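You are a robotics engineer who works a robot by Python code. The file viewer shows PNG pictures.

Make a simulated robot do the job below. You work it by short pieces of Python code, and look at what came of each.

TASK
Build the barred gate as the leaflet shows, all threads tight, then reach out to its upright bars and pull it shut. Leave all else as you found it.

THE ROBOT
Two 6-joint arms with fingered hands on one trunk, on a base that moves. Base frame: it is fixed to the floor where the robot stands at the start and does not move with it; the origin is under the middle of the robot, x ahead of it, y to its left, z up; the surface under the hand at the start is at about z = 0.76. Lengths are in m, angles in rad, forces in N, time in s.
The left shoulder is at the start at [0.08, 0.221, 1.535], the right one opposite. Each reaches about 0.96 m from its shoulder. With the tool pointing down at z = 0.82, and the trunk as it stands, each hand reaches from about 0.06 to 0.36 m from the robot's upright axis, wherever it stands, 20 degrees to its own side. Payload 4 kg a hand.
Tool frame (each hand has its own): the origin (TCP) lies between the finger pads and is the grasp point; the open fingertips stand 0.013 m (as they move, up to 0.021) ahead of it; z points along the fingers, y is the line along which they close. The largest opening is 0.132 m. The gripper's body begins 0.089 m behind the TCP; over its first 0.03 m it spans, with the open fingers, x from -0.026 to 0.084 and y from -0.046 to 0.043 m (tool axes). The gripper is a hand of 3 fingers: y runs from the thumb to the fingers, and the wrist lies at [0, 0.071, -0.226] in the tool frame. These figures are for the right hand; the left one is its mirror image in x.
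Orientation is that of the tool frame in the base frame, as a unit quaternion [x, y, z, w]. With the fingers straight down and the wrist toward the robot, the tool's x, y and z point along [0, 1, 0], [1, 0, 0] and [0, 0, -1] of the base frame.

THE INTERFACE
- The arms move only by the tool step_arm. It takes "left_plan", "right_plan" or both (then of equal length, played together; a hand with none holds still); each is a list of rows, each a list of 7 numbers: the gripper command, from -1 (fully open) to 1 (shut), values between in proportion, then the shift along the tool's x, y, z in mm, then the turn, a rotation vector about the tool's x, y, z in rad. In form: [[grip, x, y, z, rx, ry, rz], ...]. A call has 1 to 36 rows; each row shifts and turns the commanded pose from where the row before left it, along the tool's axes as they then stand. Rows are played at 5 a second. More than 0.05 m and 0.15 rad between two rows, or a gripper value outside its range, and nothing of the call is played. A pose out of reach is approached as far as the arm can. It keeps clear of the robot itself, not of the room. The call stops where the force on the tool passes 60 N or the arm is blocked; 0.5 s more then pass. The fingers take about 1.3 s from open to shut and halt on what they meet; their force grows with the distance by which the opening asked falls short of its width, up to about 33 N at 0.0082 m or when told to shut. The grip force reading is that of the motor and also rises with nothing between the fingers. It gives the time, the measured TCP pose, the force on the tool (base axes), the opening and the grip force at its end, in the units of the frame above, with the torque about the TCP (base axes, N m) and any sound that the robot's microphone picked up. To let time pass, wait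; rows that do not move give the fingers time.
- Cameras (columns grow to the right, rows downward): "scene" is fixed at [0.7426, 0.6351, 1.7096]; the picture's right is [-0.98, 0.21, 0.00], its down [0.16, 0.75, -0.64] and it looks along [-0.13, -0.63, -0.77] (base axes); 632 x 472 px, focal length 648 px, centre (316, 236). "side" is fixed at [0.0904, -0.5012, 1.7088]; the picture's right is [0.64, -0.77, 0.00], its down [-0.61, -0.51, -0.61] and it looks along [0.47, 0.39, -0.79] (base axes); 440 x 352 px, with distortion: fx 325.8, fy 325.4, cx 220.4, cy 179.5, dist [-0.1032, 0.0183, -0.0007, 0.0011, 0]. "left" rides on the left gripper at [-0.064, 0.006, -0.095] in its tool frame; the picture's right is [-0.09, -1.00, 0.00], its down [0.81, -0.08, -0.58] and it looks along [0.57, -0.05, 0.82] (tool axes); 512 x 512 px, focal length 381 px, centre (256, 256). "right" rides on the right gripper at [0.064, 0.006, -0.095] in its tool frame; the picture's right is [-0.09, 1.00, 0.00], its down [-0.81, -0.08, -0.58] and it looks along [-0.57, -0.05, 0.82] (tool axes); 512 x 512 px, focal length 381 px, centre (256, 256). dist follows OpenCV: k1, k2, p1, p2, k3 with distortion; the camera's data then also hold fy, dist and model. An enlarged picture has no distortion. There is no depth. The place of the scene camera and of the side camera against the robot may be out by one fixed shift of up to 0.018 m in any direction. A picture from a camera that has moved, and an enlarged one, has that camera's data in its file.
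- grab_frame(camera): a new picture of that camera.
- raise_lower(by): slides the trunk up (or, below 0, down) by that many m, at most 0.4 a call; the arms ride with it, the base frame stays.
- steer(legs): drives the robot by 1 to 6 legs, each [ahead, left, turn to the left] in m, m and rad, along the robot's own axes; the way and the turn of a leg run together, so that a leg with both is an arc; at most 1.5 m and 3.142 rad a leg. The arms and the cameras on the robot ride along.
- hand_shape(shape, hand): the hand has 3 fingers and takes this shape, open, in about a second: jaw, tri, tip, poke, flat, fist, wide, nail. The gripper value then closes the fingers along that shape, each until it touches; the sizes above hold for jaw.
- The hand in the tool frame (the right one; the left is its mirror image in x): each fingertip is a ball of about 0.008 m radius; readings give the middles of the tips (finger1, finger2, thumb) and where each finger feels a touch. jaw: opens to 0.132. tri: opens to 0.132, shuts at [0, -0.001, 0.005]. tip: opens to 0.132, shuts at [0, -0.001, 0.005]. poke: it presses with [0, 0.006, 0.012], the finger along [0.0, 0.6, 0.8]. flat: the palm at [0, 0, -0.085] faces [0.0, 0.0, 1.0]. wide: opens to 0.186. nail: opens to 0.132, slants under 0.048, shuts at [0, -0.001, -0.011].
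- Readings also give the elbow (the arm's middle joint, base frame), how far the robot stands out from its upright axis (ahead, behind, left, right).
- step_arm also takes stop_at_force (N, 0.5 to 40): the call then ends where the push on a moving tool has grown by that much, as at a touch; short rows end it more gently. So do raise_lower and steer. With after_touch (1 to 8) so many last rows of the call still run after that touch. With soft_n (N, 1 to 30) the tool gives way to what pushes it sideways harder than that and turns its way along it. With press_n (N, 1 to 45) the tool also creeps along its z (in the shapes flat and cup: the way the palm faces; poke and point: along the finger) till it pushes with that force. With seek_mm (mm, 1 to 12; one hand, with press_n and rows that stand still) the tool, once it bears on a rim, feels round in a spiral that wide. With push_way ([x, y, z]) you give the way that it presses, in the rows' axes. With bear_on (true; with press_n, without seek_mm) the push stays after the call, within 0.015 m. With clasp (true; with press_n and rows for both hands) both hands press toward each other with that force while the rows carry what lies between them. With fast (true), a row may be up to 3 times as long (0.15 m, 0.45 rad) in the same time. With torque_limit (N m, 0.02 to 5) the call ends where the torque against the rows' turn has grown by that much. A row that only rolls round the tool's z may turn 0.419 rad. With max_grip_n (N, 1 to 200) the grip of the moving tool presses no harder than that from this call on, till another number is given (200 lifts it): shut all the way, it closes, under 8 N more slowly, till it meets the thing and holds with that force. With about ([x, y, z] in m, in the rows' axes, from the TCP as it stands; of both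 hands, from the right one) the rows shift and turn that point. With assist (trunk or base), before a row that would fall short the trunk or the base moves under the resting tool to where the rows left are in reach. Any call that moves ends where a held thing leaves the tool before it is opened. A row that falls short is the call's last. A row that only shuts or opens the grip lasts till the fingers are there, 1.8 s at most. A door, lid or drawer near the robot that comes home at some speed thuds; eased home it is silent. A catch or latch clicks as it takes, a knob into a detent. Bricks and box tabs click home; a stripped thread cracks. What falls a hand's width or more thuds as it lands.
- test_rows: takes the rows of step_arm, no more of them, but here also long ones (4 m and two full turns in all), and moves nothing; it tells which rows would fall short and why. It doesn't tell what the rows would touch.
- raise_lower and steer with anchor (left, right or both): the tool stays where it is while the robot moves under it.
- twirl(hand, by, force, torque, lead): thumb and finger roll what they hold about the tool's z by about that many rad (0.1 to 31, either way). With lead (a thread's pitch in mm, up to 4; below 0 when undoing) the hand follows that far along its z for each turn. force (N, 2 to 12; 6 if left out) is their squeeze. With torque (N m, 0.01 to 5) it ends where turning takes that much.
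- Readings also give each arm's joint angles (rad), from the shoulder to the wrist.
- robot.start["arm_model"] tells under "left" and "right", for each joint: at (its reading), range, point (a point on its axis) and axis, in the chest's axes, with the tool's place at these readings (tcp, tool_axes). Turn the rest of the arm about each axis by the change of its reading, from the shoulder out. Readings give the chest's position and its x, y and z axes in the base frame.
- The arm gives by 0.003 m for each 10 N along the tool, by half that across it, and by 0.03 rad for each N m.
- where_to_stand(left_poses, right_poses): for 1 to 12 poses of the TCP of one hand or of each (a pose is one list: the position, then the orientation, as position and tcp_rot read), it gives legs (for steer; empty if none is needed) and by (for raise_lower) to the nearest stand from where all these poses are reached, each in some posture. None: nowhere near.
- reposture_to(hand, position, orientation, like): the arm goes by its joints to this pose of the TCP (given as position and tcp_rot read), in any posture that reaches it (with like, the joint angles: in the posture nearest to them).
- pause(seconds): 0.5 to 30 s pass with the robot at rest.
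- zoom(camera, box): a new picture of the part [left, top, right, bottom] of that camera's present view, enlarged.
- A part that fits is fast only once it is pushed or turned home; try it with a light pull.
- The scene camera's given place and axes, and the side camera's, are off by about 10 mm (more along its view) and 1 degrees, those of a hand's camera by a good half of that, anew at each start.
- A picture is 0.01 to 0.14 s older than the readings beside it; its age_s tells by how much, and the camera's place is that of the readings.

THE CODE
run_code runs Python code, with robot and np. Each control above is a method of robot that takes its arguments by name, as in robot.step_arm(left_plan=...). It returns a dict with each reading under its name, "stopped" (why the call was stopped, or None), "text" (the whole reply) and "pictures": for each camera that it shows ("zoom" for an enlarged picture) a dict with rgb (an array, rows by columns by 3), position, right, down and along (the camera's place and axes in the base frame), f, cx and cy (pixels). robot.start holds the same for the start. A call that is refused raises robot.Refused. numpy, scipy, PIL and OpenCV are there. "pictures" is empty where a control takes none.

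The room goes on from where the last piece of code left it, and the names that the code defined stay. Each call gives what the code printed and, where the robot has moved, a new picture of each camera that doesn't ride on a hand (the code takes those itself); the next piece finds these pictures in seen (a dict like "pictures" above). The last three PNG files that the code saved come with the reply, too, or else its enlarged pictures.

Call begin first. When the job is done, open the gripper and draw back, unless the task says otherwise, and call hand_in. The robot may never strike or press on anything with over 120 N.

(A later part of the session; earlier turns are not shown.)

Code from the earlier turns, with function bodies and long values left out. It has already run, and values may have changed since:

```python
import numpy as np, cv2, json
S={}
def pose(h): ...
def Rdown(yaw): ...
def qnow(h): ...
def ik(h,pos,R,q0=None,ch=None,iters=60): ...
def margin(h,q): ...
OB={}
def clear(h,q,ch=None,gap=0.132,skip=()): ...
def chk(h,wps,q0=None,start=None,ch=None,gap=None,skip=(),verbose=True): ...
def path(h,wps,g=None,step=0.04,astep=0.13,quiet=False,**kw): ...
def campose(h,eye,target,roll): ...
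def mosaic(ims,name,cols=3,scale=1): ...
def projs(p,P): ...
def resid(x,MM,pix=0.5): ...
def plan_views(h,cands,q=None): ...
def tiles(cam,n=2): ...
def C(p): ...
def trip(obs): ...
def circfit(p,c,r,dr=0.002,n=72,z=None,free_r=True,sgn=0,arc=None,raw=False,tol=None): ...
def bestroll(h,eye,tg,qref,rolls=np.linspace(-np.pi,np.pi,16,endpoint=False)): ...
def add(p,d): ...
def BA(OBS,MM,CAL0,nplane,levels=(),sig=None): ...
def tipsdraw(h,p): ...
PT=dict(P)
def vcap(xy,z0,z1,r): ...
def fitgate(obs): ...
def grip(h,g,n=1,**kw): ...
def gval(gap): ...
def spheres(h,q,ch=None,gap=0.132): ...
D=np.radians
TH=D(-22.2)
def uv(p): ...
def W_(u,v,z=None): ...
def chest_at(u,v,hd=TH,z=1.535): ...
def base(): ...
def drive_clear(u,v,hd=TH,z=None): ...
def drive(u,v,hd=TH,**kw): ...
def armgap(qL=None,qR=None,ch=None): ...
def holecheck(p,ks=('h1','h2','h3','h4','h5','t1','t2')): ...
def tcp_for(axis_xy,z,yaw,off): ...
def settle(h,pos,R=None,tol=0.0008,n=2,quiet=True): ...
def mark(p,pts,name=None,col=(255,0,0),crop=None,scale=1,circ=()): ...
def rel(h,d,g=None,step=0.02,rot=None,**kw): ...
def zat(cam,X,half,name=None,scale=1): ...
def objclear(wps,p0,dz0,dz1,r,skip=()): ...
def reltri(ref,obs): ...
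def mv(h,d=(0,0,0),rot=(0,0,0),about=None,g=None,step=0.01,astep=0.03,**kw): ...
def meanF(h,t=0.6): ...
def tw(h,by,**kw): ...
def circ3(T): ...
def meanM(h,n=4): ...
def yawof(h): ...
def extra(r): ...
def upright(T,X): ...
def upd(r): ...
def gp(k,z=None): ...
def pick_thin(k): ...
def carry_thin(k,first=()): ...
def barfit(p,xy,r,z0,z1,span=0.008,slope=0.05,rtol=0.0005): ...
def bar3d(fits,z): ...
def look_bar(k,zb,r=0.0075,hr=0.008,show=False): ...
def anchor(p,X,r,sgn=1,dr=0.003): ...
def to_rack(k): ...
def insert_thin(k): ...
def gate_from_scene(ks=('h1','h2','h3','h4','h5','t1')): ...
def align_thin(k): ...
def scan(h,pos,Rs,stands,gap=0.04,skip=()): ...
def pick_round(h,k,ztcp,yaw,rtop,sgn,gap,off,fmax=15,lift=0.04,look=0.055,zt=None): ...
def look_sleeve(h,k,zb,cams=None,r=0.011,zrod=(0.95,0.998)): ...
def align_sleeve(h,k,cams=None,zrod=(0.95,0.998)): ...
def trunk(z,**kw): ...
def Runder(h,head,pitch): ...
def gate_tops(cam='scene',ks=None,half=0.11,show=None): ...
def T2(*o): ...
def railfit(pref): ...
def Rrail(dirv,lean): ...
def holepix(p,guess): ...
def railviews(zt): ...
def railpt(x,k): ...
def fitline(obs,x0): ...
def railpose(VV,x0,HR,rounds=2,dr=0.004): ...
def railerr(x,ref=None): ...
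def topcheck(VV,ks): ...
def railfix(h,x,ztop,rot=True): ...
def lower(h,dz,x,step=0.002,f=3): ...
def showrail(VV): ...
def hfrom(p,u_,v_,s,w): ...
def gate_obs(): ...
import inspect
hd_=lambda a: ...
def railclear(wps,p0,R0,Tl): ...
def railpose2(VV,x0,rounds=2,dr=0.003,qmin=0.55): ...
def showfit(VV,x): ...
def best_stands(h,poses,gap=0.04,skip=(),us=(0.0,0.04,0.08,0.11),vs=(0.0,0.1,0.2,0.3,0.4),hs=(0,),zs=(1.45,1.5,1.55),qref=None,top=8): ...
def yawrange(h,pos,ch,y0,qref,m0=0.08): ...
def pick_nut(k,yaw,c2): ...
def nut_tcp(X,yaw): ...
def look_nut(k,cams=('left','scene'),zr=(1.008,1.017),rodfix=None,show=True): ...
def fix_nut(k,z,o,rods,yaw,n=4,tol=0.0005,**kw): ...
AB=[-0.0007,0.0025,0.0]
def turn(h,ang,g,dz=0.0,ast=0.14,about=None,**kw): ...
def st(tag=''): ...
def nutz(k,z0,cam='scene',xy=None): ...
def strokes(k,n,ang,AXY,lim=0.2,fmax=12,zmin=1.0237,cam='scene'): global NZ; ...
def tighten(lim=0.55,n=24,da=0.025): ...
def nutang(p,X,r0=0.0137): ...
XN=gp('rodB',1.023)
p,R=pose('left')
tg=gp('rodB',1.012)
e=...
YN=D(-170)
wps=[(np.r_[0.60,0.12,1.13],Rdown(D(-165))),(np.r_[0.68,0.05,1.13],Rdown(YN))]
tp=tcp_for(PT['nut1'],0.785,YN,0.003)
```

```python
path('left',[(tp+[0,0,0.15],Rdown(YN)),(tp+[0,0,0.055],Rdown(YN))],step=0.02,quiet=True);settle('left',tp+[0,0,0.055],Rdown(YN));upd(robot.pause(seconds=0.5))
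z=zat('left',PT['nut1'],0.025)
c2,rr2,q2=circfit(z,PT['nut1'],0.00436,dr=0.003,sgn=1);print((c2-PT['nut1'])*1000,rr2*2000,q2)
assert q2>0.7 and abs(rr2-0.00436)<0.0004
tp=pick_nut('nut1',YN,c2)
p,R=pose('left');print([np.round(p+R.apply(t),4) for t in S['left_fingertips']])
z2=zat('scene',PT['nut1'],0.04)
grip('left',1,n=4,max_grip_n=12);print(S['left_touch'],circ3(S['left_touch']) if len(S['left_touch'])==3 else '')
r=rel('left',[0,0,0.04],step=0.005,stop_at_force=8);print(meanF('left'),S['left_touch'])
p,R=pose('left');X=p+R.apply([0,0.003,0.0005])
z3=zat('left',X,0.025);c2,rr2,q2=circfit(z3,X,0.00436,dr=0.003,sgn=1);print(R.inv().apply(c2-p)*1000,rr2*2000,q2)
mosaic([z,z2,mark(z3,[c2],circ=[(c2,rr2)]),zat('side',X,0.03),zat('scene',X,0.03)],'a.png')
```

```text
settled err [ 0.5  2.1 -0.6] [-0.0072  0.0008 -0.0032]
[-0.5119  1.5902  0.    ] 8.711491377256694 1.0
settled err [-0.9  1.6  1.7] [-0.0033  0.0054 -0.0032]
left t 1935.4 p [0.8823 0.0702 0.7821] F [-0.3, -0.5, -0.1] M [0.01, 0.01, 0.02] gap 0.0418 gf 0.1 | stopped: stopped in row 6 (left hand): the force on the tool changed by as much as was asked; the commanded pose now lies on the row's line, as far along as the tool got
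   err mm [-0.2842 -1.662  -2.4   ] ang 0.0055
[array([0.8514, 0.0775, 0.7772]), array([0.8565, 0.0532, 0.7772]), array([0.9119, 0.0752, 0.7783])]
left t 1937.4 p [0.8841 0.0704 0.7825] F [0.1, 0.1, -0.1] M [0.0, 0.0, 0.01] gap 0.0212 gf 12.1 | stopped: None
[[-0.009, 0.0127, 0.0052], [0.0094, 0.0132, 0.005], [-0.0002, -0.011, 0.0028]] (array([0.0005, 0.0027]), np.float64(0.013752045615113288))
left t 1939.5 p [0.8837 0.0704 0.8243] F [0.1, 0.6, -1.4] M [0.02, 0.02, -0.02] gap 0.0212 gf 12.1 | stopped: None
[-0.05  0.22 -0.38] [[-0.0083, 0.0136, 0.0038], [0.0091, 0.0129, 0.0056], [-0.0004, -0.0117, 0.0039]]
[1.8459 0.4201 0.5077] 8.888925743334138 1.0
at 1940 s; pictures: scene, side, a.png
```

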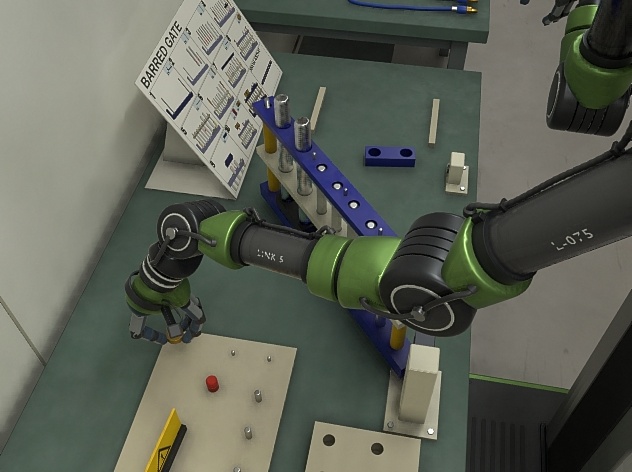

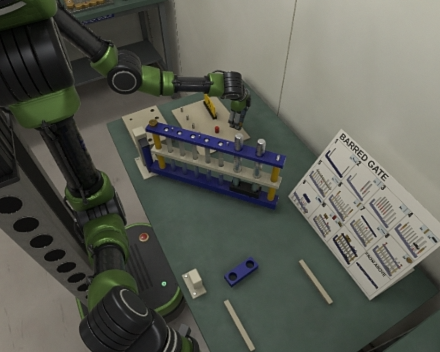

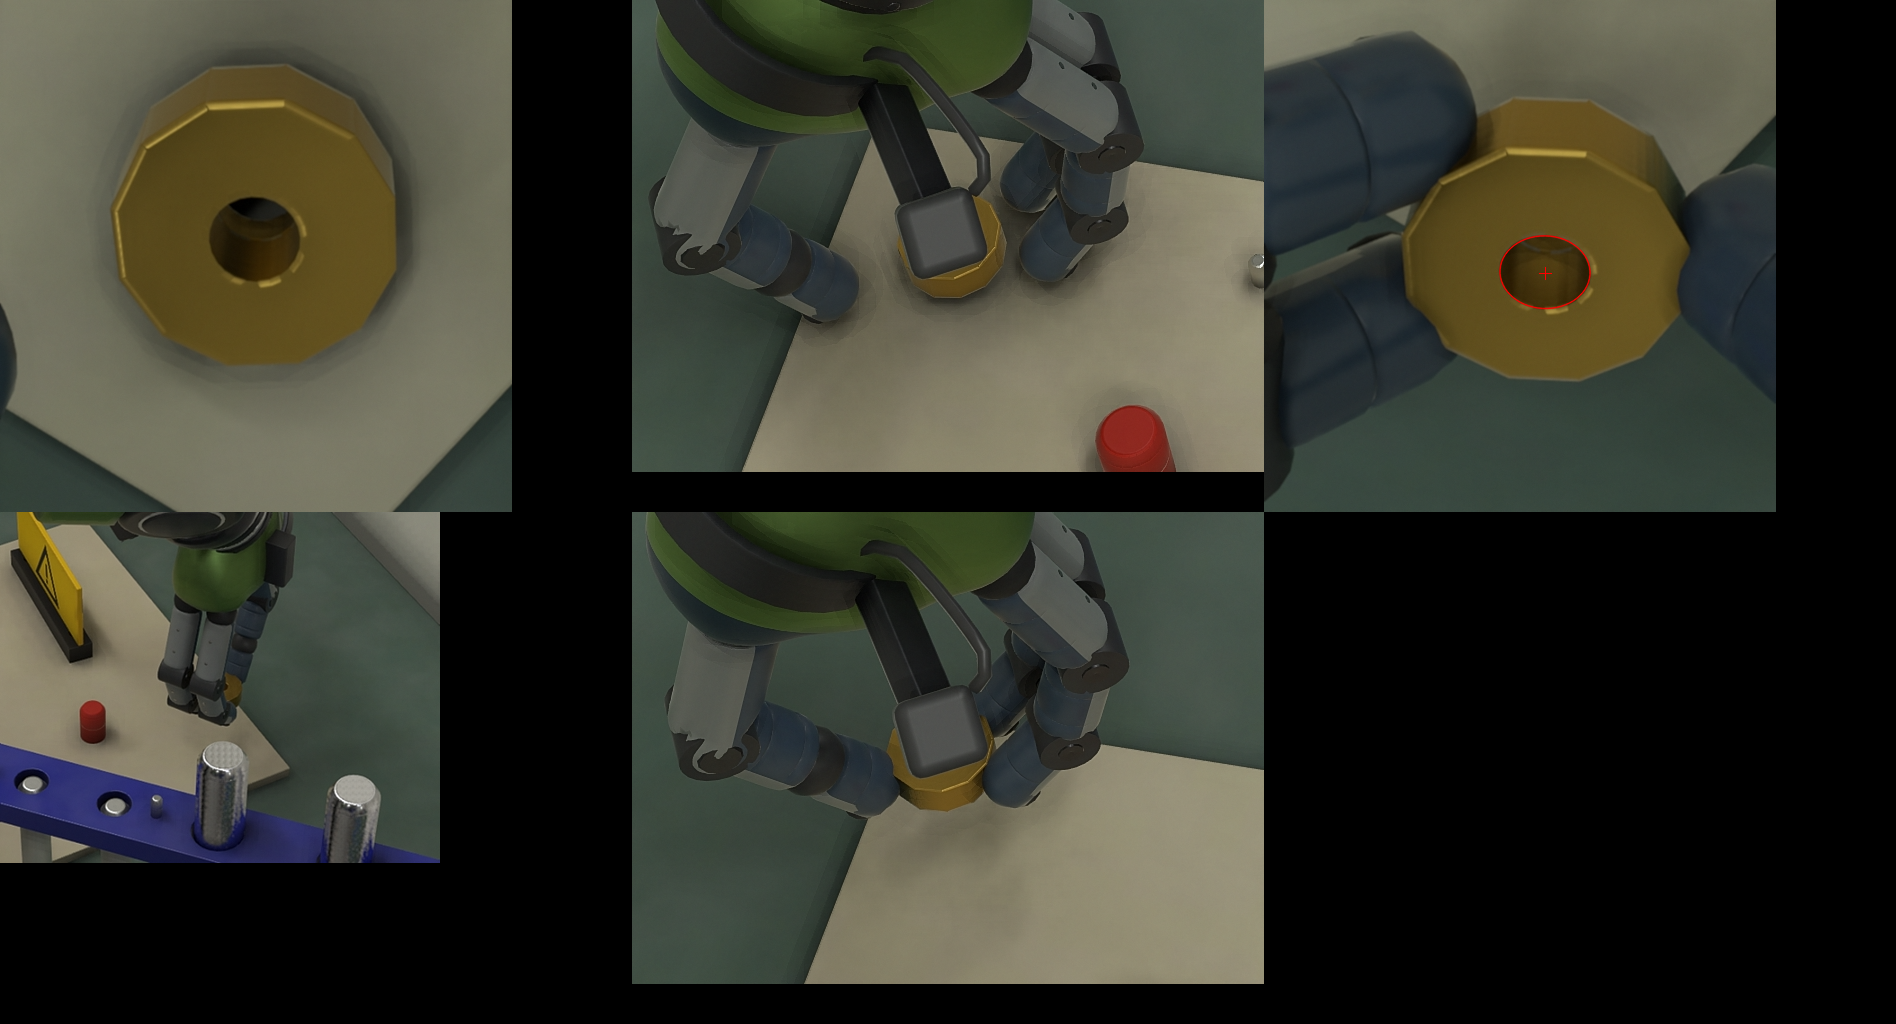

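```python
NOFF=np.array([0.0003,0.001,-0.002])
wps=[(np.r_[pose('left')[0][:2],0.95],Rdown(YN)),(np.r_[0.86,0.09,1.02],Rdown(D(-165)))]
o=chk('left',wps);r=path('left',wps,step=0.025)
trunk(1.575);print(drive_clear(0.10,0.08));drive(0.10,0.08)
YS=D(-140)
wps=[(nut_tcp(gp('rodA',1.13),YS),Rdown(YS)),(nut_tcp(gp('rodA',1.056),YS),Rdown(YS))]
o=chk('left',wps);print(objclear(wps,pose('left')[0],0,0.016,0.014))
for y in(-200,-190,-180,-160,-130,-120,-110):
    q,e=ik('left',gp('rodA',1.023),Rdown(D(y)),o[-1][4]);print(y,round(e,4),np.round(q,2),clear('left',q,None,0.038,('top','rodA','slA2')))
```

```text
err 0.0000 margin 0.70 jump 0.08 minq5 1.03 clear (0.051, 'elbow-nutB') q [-0.29  0.45  1.33 -0.52 -1.31 -2.27]
  err 0.0000 margin 0.46 jump 0.07 minq5 1.37 clear (0.076, 'elbow-nutB') q [-0.3   0.41  1.58 -0.55 -1.55 -2.31]
left t 1942.5 p [0.859  0.0909 1.0213] F [0.1, 0.4, -0.6] M [0.02, 0.01, 0.01] gap 0.0208 gf 11.8 | stopped: None
   err mm [-1.   0.9  1.3] ang 0.0041
chest [0.241, 0.2199, 1.5745] None
(0.094, 'f-gt1', 'left')
base [ 0.1284  0.0418 -0.393 ] [0.1031 0.0872] stopped None
  err 0.0000 margin 0.17 jump 0.08 minq5 1.58 clear (0.052, 'f-gt2') q [-0.57  0.64  1.21 -0.72 -1.84 -1.68]
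  err 0.0000 margin 0.21 jump 0.06 minq5 1.68 clear (0.02, 'th-rodA') q [-0.57  0.62  1.02 -0.7  -1.68 -1.55]
(-0.002, 'rodA')
-200 0.0 [-0.52  0.42  1.27 -0.39 -1.1  -2.51] (0.005, 'f-gt2')
-190 0.0 [-0.53  0.44  1.23 -0.5  -1.17 -2.31] (0.013, 'f-gt2')
-180 0.0001 [-0.55  0.47  1.18 -0.58 -1.25 -2.13] (0.018, 'f-gt2')
-160 0.0 [-0.57  0.54  1.06 -0.68 -1.43 -1.8 ] (0.029, 'f-gt2')
-130 0.0 [-0.57  0.69  0.81 -0.67 -1.68 -1.32] (0.024, 'th-gt2')
-120 0.0 [-0.56  0.75  0.71 -0.63 -1.75 -1.16] (0.017, 'th-gt2')
-110 0.0 [-0.55  0.81  0.59 -0.58 -1.79 -0.99] (0.01, 'th-gt2')
at 1947 s; pictures: scene, side
```

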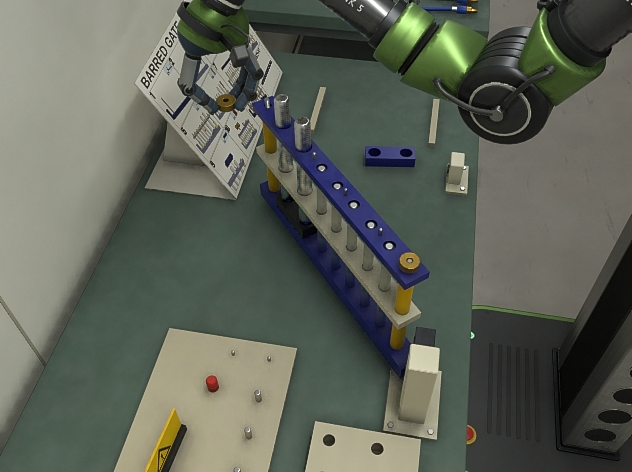

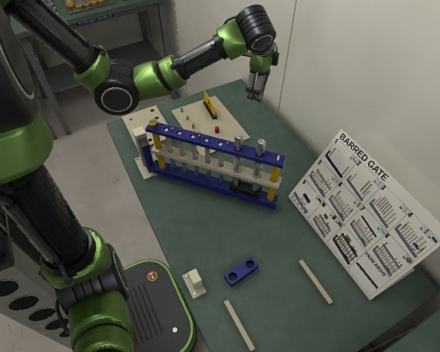

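```python
YS=D(-130)
wps=[(nut_tcp(gp('rodA',1.12),YS),Rdown(YS)),(nut_tcp(gp('rodA',1.060),YS),Rdown(YS))]
o=chk('left',wps);r=path('left',wps,step=0.015);upd(robot.pause(seconds=0.5))
o,rods=look_nut('rodA',show=True)
mosaic([zat(c,gp('rodA',1.03),0.045) for c in ('left','scene','side')],'b.png')
```

```text
err 0.0000 margin 0.10 jump 0.10 minq5 1.59 clear (0.046, 'f-gt2') q [-0.57  0.67  1.12 -0.72 -1.91 -1.51]
  err 0.0000 margin 0.13 jump 0.05 minq5 1.77 clear (0.023, 'th-rodA') q [-0.57  0.67  0.95 -0.69 -1.77 -1.4 ]
left t 1950.4 p [ 0.6748 -0.2253  1.0585] F [0.2, -0.3, -0.2] M [0.0, 0.02, 0.03] gap 0.0205 gf 12.6 | stopped: None
   err mm [-1.6118 -0.1269  0.5   ] ang 0.0031
   left nut -0.14 d 8.4 q 1.00 | rod 1.20 d 8.0 snr 8.0
   scene nut -0.63 d 8.5 q 0.78 | rod 0.50 d 8.0 snr 5.9
  nut offset [-1.203 -0.776]
at 1951 s; pictures: scene, side, a.png, b.png
```

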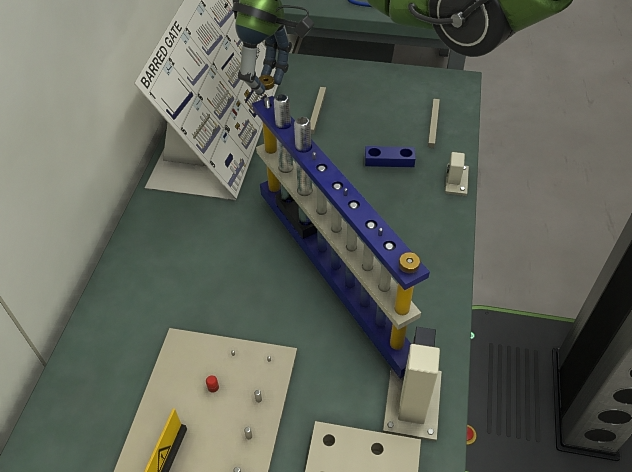

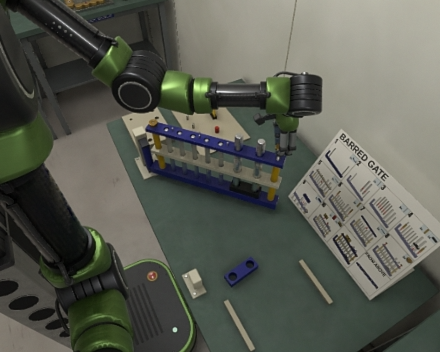

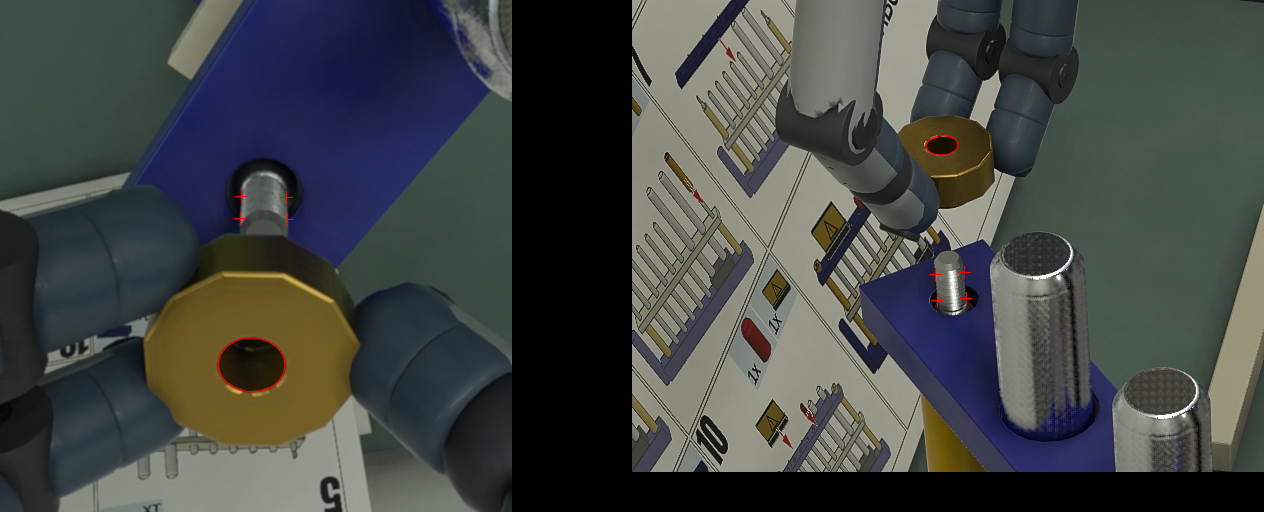

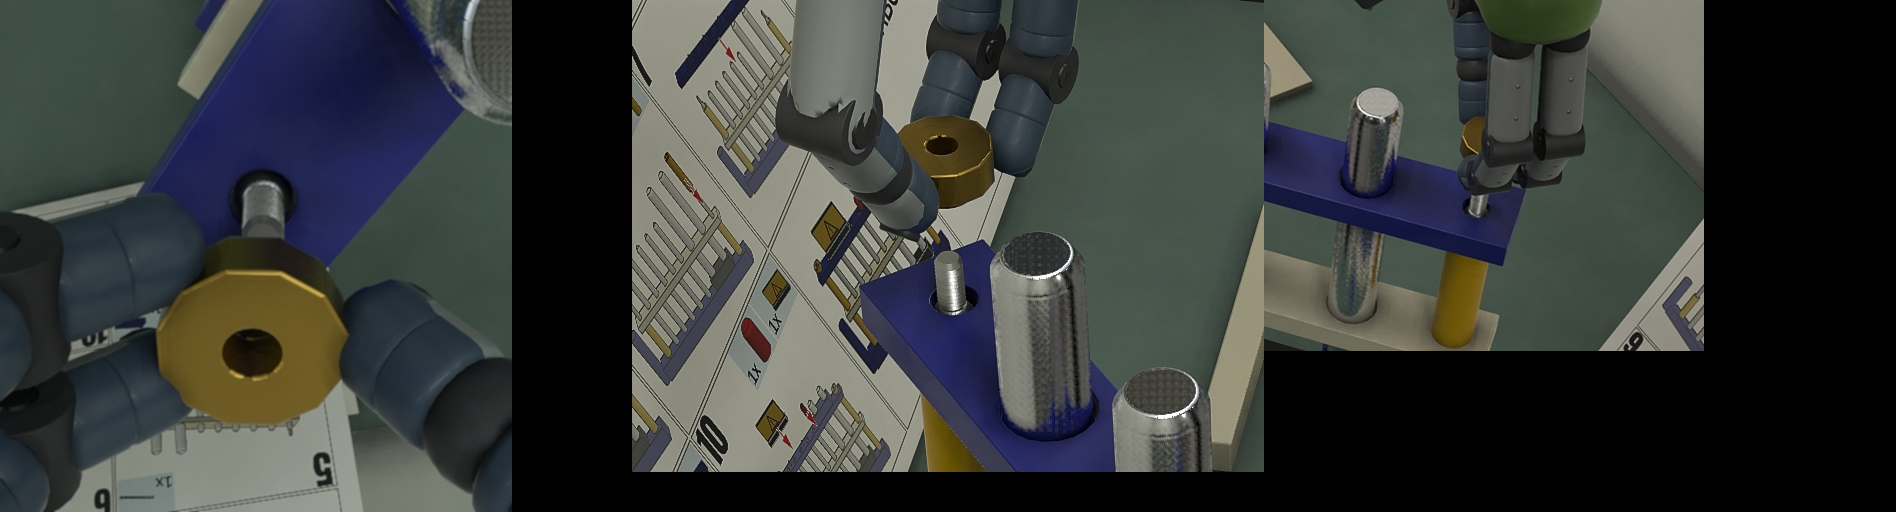

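```python
o=fix_nut('rodA',1.043,o,rods,YS,n=5,tol=0.0006)
assert np.linalg.norm(o)<0.001
r=mv('left',[0,0,-0.018],step=0.001,stop_at_force=2);print(meanF('left'),S['left_touch'])
o,_=look_nut('rodA',rodfix=rods);print(pose('left')[0])
```

```text
left nut 1.02 d 8.4 q 1.00 | rod 1.20 d 8.0 snr 8.0
   scene nut 0.56 d 8.4 q 0.82 | rod 0.50 d 8.0 snr 5.9
  nut offset [ 0.0331 -0.2555]
[ 0.6763 -0.2243  1.0445]
left t 1955.1 p [ 0.6774 -0.2244  1.0349] F [0.2, -0.1, -1.6] M [0.04, -0.01, -0.02] gap 0.0205 gf 11.8 | stopped: stopped in row 10 (left hand): the force on the tool changed by as much as was asked; the commanded pose now lies on the row's line, as far along as the tool got
[-0.57 -0.05 -0.19] [[-0.009, 0.0118, 0.0051], [0.009, 0.0129, 0.0051], [-0.0003, -0.0122, 0.0045]]
   left nut 1.09 d 8.4 q 1.00 | rod 1.20 d 8.0 snr 8.0
   scene nut 1.04 d 8.4 q 0.90 | rod 0.50 d 8.0 snr 5.9
  nut offset [ 0.4952 -0.5131]
[ 0.6774 -0.2244  1.0349]
at 1956 s; pictures: scene, side, a.png
```

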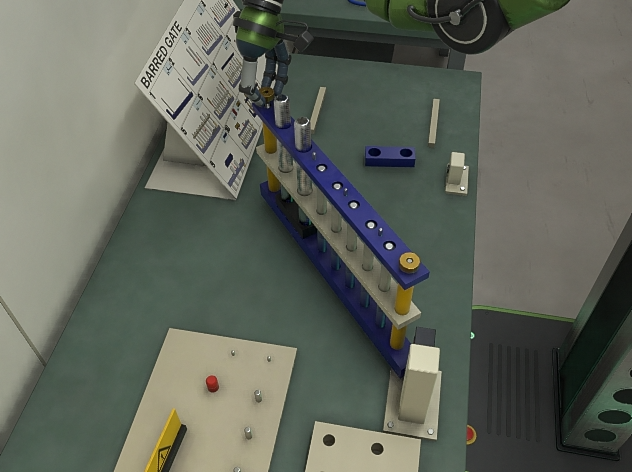

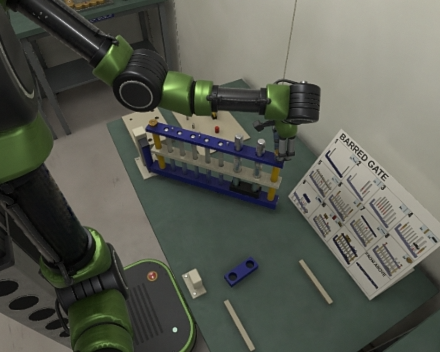

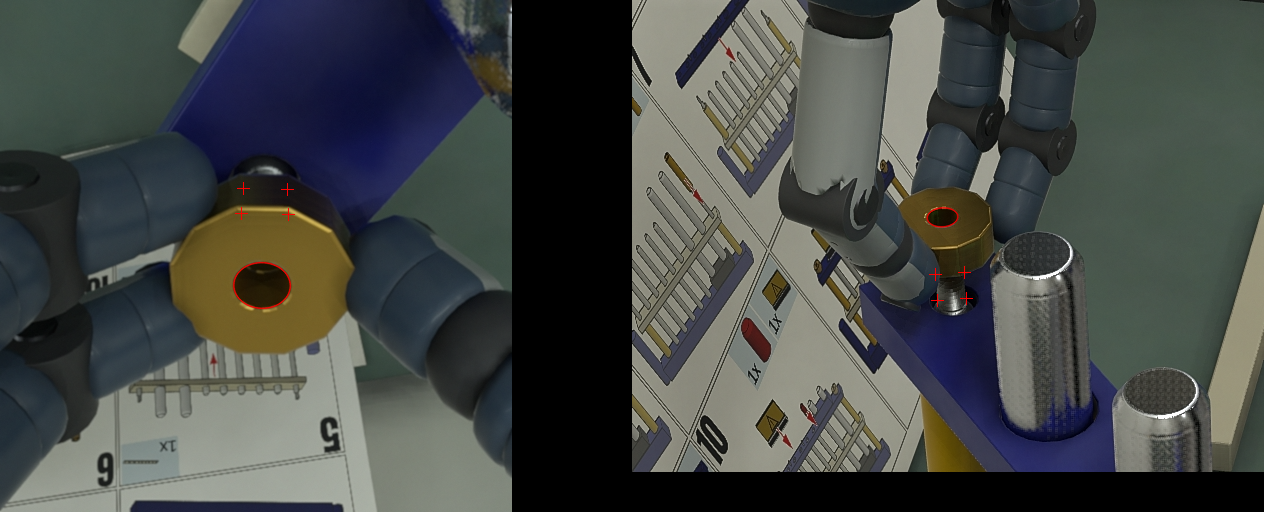

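```python
mv('left',[-0.0005,0.0005,0],quiet=True);upd(robot.pause(seconds=0.5));o,_=look_nut('rodA',rodfix=rods,show=False)
r=mv('left',[0,0,-0.011],step=0.0008,stop_at_force=2.5);print(meanF('left'),S['left_touch'])
o,_=look_nut('rodA',rodfix=rods);print(pose('left')[0])
```

```text
left nut 2.52 d 8.4 q 1.00 | rod 1.20 d 8.0 snr 8.0
   scene nut 1.03 d 8.4 q 0.92 | rod 0.50 d 8.0 snr 5.9
  nut offset [0.6415 1.1663]
left t 1960.1 p [ 0.6758 -0.2239  1.0281] F [1.0, 1.0, 0.5] M [0.0, 0.03, -0.04] gap 0.02 gf 11.8 | stopped: stopped in row 14 (left hand): the force on the tool changed by as much as was asked; the commanded pose now lies on the row's line, as far along as the tool got
[0.02 1.18 0.43] [[-0.009, 0.0122, 0.0047], [0.0086, 0.013, 0.0051], [0.0006, -0.0117, 0.0048]]
   left nut 1.11 d 8.4 q 1.00 | rod 1.20 d 8.0 snr 8.0
   scene nut 0.71 d 8.3 q 0.90 | rod 0.50 d 8.0 snr 5.9
  nut offset [ 0.1833 -0.257 ]
[ 0.6757 -0.224   1.0281]
at 1961 s; pictures: scene, side, a.png
```

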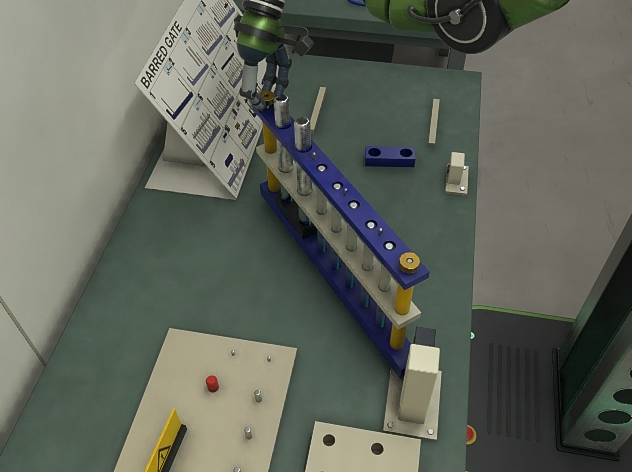

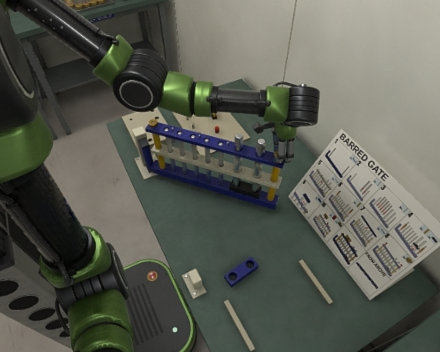

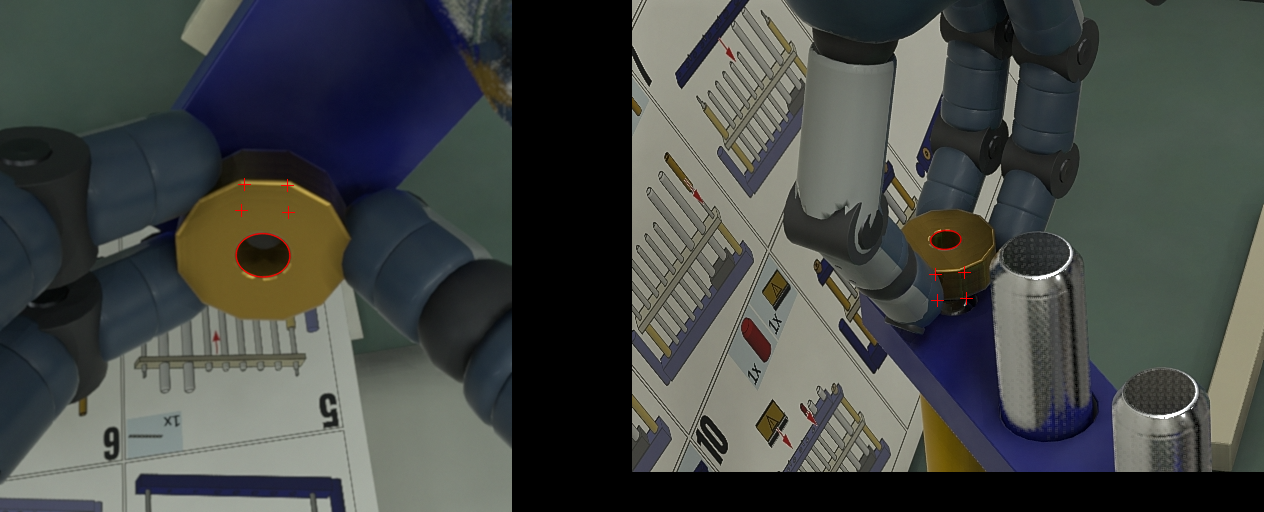

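```python
AB=[0.0,0.002,0.0]
mv('left',[0,0.0004,-0.001],quiet=True);st('press')
p,R=pose('left');AXA=(p+R.apply(AB))[:2];print(AXA)
r=turn('left',D(56),1,dz=0.0004,ast=0.1,torque_limit=0.25);st('turn');print(meanM('left',2),S['left_touch'])
nz,q,z=nutz('rodA',1.029);print(nz,q)
a=[zat(c,gp('rodA',1.025),0.05) for c in ('left','scene','side')]
GOP=gval(0.035);grip('left',GOP,n=2,quiet=True);turn('left',-D(64),GOP);st('back')
mosaic(a+[zat(c,gp('rodA',1.025),0.05) for c in ('left','scene','side')],'a.png');gate_tops();
```

```text
press yaw -130.1 axis [ 0.6744 -0.2254  1.0281] F [0.0, 0.7, 0.2] M [0.0, -0.02, 0.0] gap 0.02 gf 12.1 
[ 0.6744 -0.2254]
turn yaw 173.8 axis [ 0.6755 -0.2258  1.0273] F [0.5, -2.6, 0.8] M [-0.04, 0.01, 0.02] gap 0.0205 gf 12.0 
(array([-0.025,  0.015,  0.015]), array([ 0.735, -2.46 ,  2.095])) [[-0.0079, 0.0132, 0.0036], [0.0092, 0.0131, 0.0055], [-0.0006, -0.0122, 0.004]]
1.0285 0.94
back yaw -122.0 axis [ 0.6762 -0.2249  1.0251] F [-0.2, -0.2, 0.7] M [0.02, -0.01, 0.02] gap 0.0353 gf 0.0 
gate [0.543  0.1512] -70.54134468053279 n 5 res [-0.1  0.4 -0.   0.   0.   0.   0.1 -0.2  0.1 -0.2]
at 1968 s; pictures: scene, side, a.png
```

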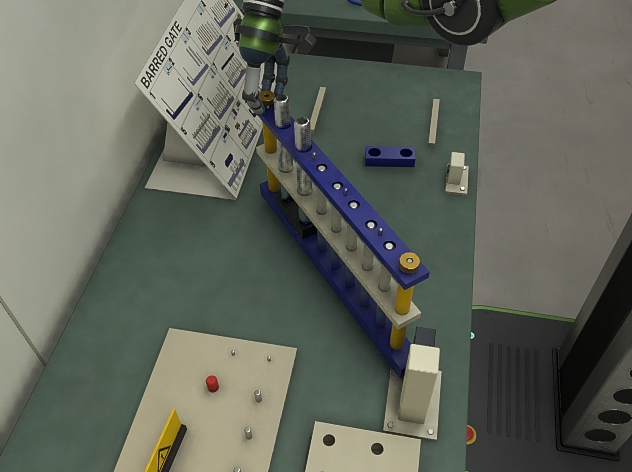

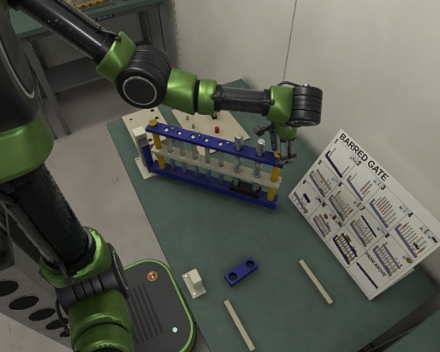

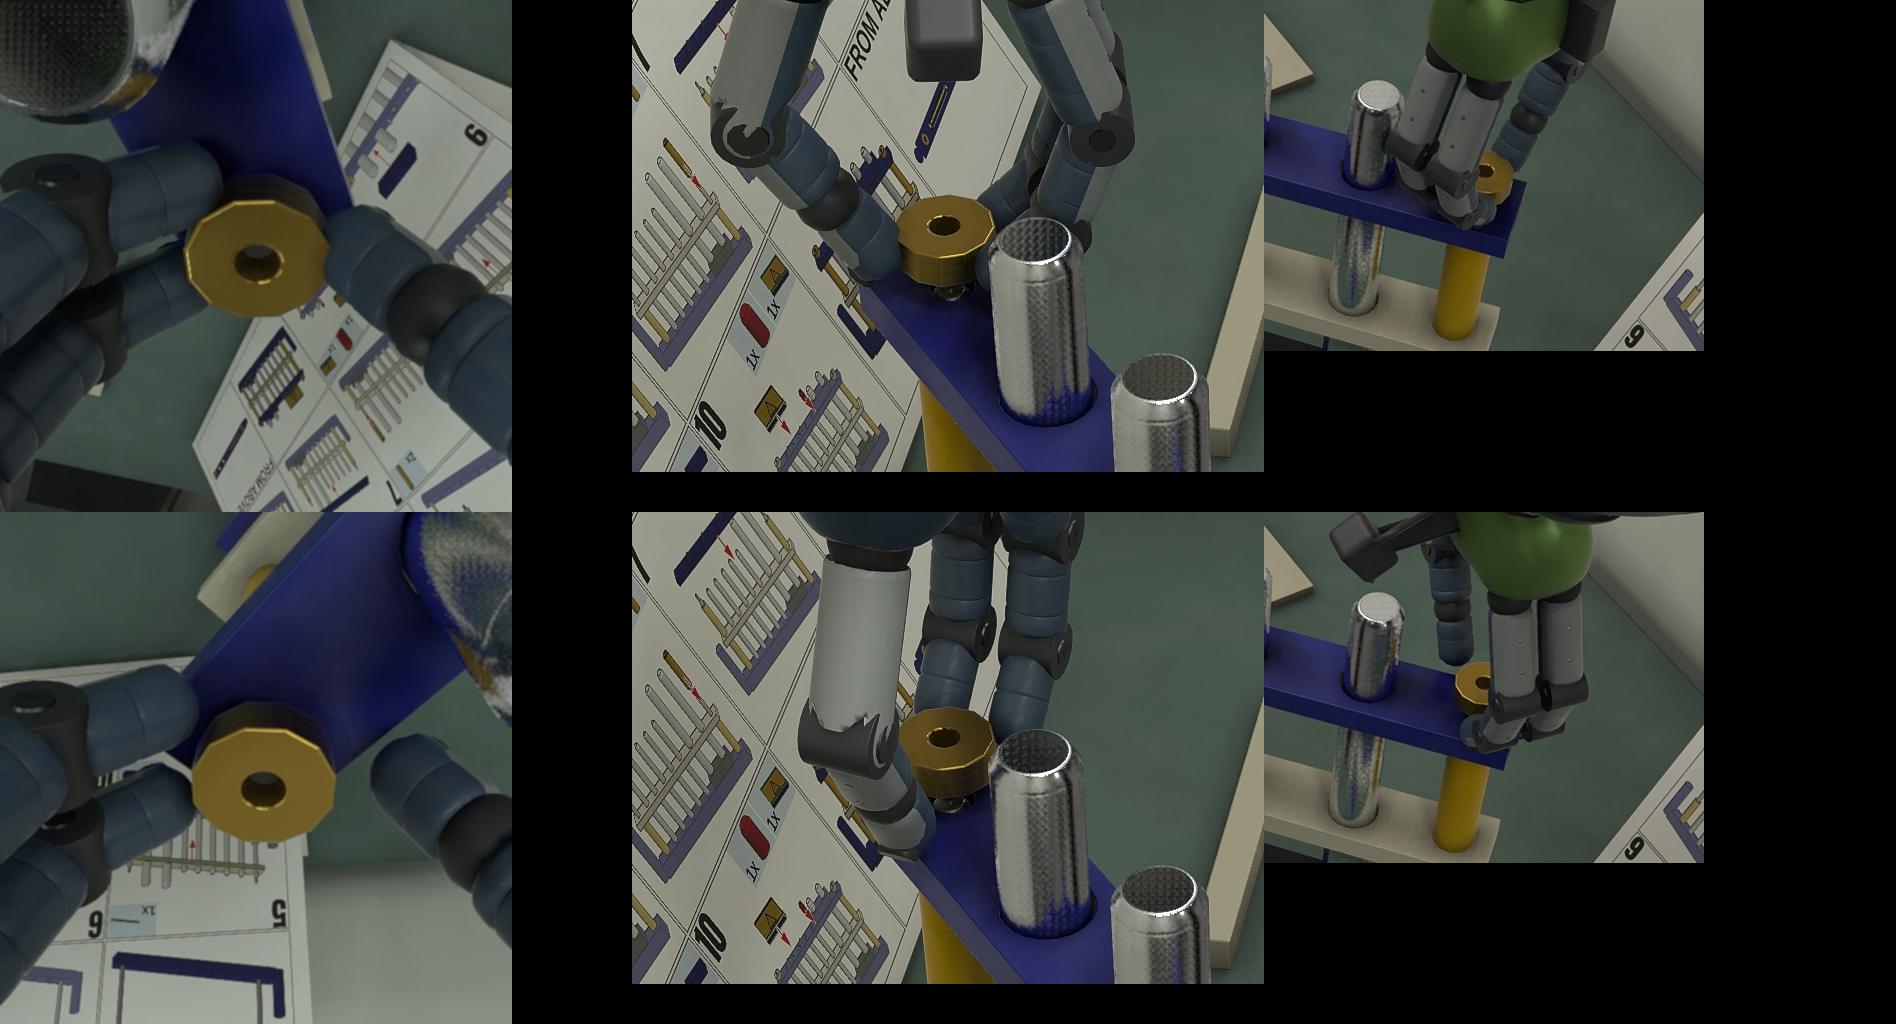

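```python
NZ=1.0285;GOP=gval(0.038);AXA=(0.6750,-0.2260);grip('left',GOP,n=1,quiet=True)
done=strokes('rodA',14,D(64),AXA,lim=0.25,fmax=12)
mosaic([zat(c,gp('rodA',1.025),0.05) for c in ('left','scene','side')],'a.png');gate_tops();
```

```text
turn yaw 174.0 axis [ 0.6754 -0.2258  1.0292] F [1.1, 0.1, 0.3] M [0.01, 0.02, 0.03] gap 0.0194 gf 11.5 
    nut top 1.0285 0.86
 turn yaw 174.0 axis [ 0.676  -0.2255  1.029 ] F [-0.7, -1.0, 0.2] M [0.0, -0.02, 0.03] gap 0.02 gf 8.6 
    nut top 1.0282 0.89
 turn yaw 174.0 axis [ 0.6745 -0.2244  1.0278] F [1.2, 0.3, 0.0] M [0.0, 0.02, 0.07] gap 0.019 gf 8.6 
    nut top 1.0278 0.83
 turn yaw 174.0 axis [ 0.6758 -0.2262  1.027 ] F [-2.8, 3.6, 0.0] M [0.0, 0.03, 0.02] gap 0.0192 gf 11.9 
    nut top 1.0276 0.83
 turn yaw 174.1 axis [ 0.6766 -0.2266  1.0302] F [1.0, -1.7, 0.1] M [-0.01, 0.01, 0.03] gap 0.0199 gf 12.0 
    nut top 1.0273 0.93
 turn yaw 173.7 axis [ 0.6755 -0.2246  1.0277] F [-0.1, 3.3, 0.3] M [0.03, 0.05, 0.03] gap 0.0188 gf 11.8 
    nut top 1.0273 0.96
 turn yaw 173.8 axis [ 0.6759 -0.226   1.0283] F [0.5, -3.6, -0.3] M [-0.02, 0.04, -0.01] gap 0.0178 gf 11.7 
    nut top 1.0268 0.9
 turn yaw 173.9 axis [ 0.6741 -0.2254  1.0266] F [-1.0, 3.5, 0.4] M [0.06, 0.03, 0.0] gap 0.0206 gf 12.2 
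    nut top 1.0272 0.9
 turn yaw 174.0 axis [ 0.6744 -0.2273  1.0282] F [-0.7, -0.5, -0.2] M [0.0, -0.01, 0.06] gap 0.0183 gf 11.9 
    nut top 1.0265 0.89
 turn yaw 173.8 axis [ 0.6728 -0.225   1.0261] F [-1.8, 4.6, -0.2] M [0.0, -0.01, 0.03] gap 0.0199 gf 12.3 
    nut top 1.0266 0.86
 turn yaw 174.2 axis [ 0.6744 -0.2275  1.0262] F [-0.3, 1.0, 0.1] M [0.0, 0.06, 0.04] gap 0.0218 gf 11.5 
    nut top 1.0263 0.94
 turn yaw 174.0 axis [ 0.6748 -0.2271  1.0284] F [0.0, -1.5, 0.9] M [-0.01, 0.03, 0.03] gap 0.0194 gf 12.2 
    nut top 1.0262 0.9
 turn yaw 174.0 axis [ 0.6744 -0.2269  1.0288] F [0.4, -3.5, 0.0] M [0.01, -0.03, 0.02] gap 0.0202 gf 12.1 
    nut top 1.0257 0.93
 turn yaw 174.1 axis [ 0.6759 -0.2261  1.025 ] F [-0.7, -2.6, 0.1] M [-0.02, 0.06, 0.04] gap 0.0198 gf 12.0 
    nut top 1.0253 0.89
gate [0.5432 0.1513] -70.44804867825661 n 5 res [-0.   0.2 -0.1  0.2 -0.  -0.1  0.1 -0.1  0.1 -0.2]
at 2074 s; pictures: scene, side, a.png
```

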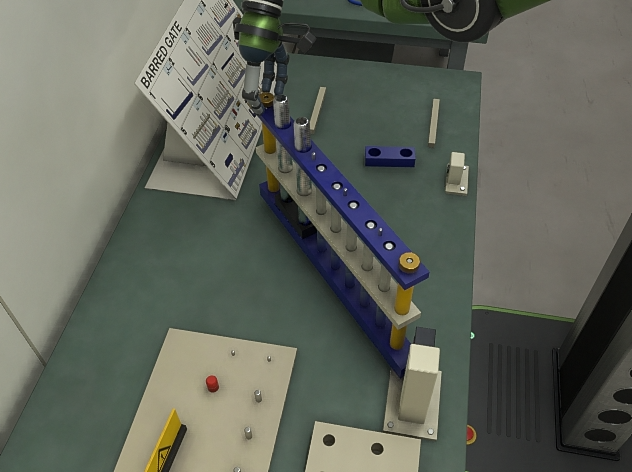

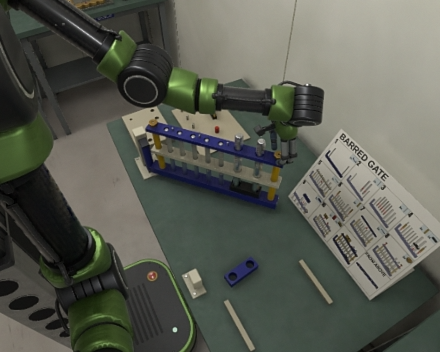

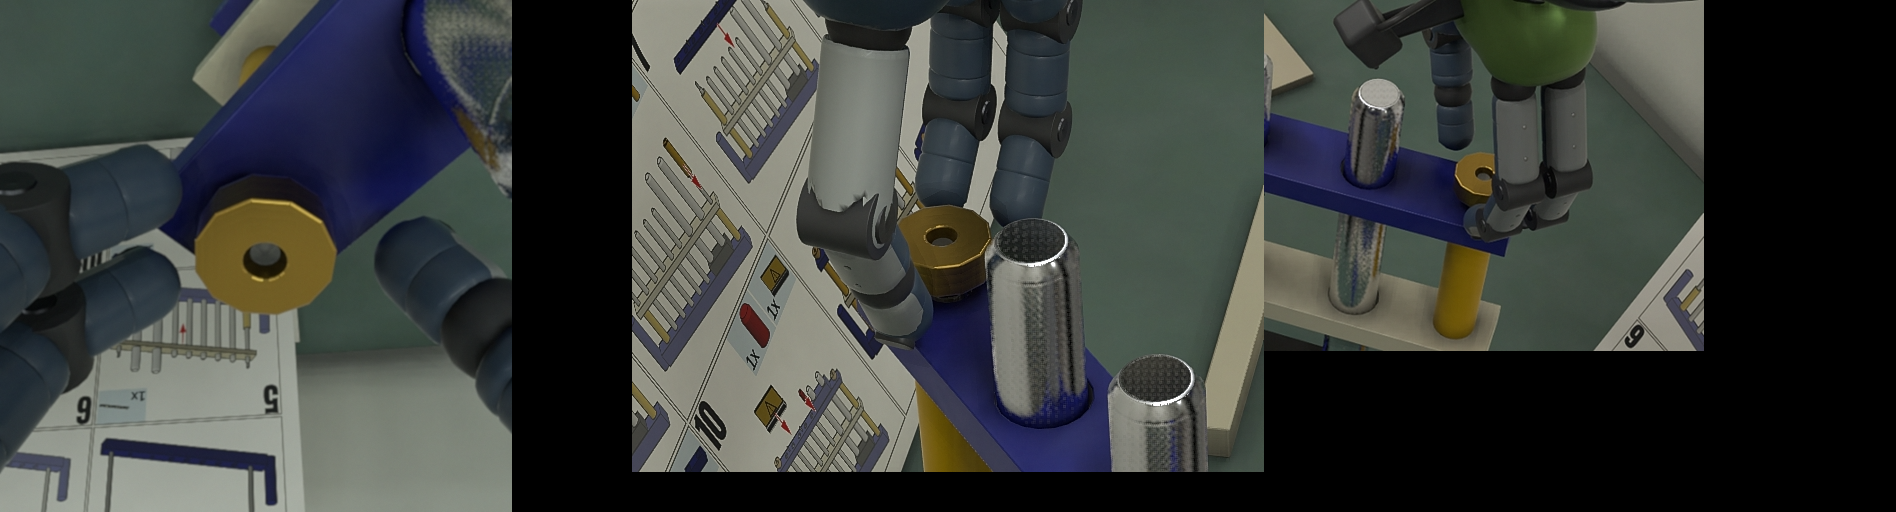

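```python
done=strokes('rodA',14,D(64),AXA,lim=0.25,fmax=15)
print(done,meanM('left',3))
mosaic([zat(c,gp('rodA',1.025),0.05) for c in ('left','scene','side')],'a.png');gate_tops();
```

```text
turn yaw 173.9 axis [ 0.6744 -0.2248  1.0251] F [0.0, 5.8, -0.1] M [0.01, 0.04, 0.08] gap 0.0173 gf 14.8 
    nut top 1.0253 0.94
 turn yaw 174.0 axis [ 0.6759 -0.226   1.0243] F [1.1, -0.8, -0.5] M [0.03, 0.06, 0.02] gap 0.0202 gf 14.7 
    nut top 1.0252 0.9
 turn yaw 174.2 axis [ 0.6762 -0.2254  1.0247] F [0.9, -3.2, 1.2] M [-0.01, 0.0, -0.01] gap 0.019 gf 14.8 
    nut top 1.0249 0.89
 turn yaw 173.8 axis [ 0.676  -0.2262  1.0255] F [-0.6, -1.9, -0.1] M [0.0, 0.01, 0.03] gap 0.0213 gf 14.9 
    nut top 1.0246 0.85
 turn yaw 174.0 axis [ 0.6761 -0.2256  1.0271] F [0.7, -1.1, -1.1] M [0.01, 0.0, 0.01] gap 0.0185 gf 14.2 
    nut top 1.0241 0.82
 turn yaw 173.9 axis [ 0.6756 -0.2245  1.0268] F [0.7, -0.4, -0.4] M [-0.04, -0.01, 0.03] gap 0.0184 gf 11.0 
    nut top 1.0244 0.67
 turn yaw 174.2 axis [ 0.6743 -0.2261  1.0257] F [0.6, 0.6, 1.4] M [0.04, 0.03, 0.05] gap 0.0198 gf 10.7 
    nut top 1.024 0.78
 turn yaw 174.1 axis [ 0.6741 -0.2267  1.0239] F [0.5, 0.4, -0.6] M [0.03, 0.04, 0.02] gap 0.0193 gf 14.7 
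    nut top 1.0238 0.71
 turn yaw -160.0 axis [ 0.6757 -0.2295  1.0247] F [2.0, -4.5, 0.0] M [0.0, 0.0, 0.11] gap 0.0202 gf 15.2 stopped in row 6 (left hand): the torque grew by the amount asked; the commanded pose is n
True (array([-0.0067,  0.    ,  0.1167]), array([ 1.87  , -4.2833,  0.0867]))
gate [0.5429 0.1512] -70.64725773854848 n 5 res [-0.1  0.2 -0.   0.   0.1  0.1  0.  -0.2  0.1 -0.2]
at 2142 s; pictures: scene, side, a.png
```

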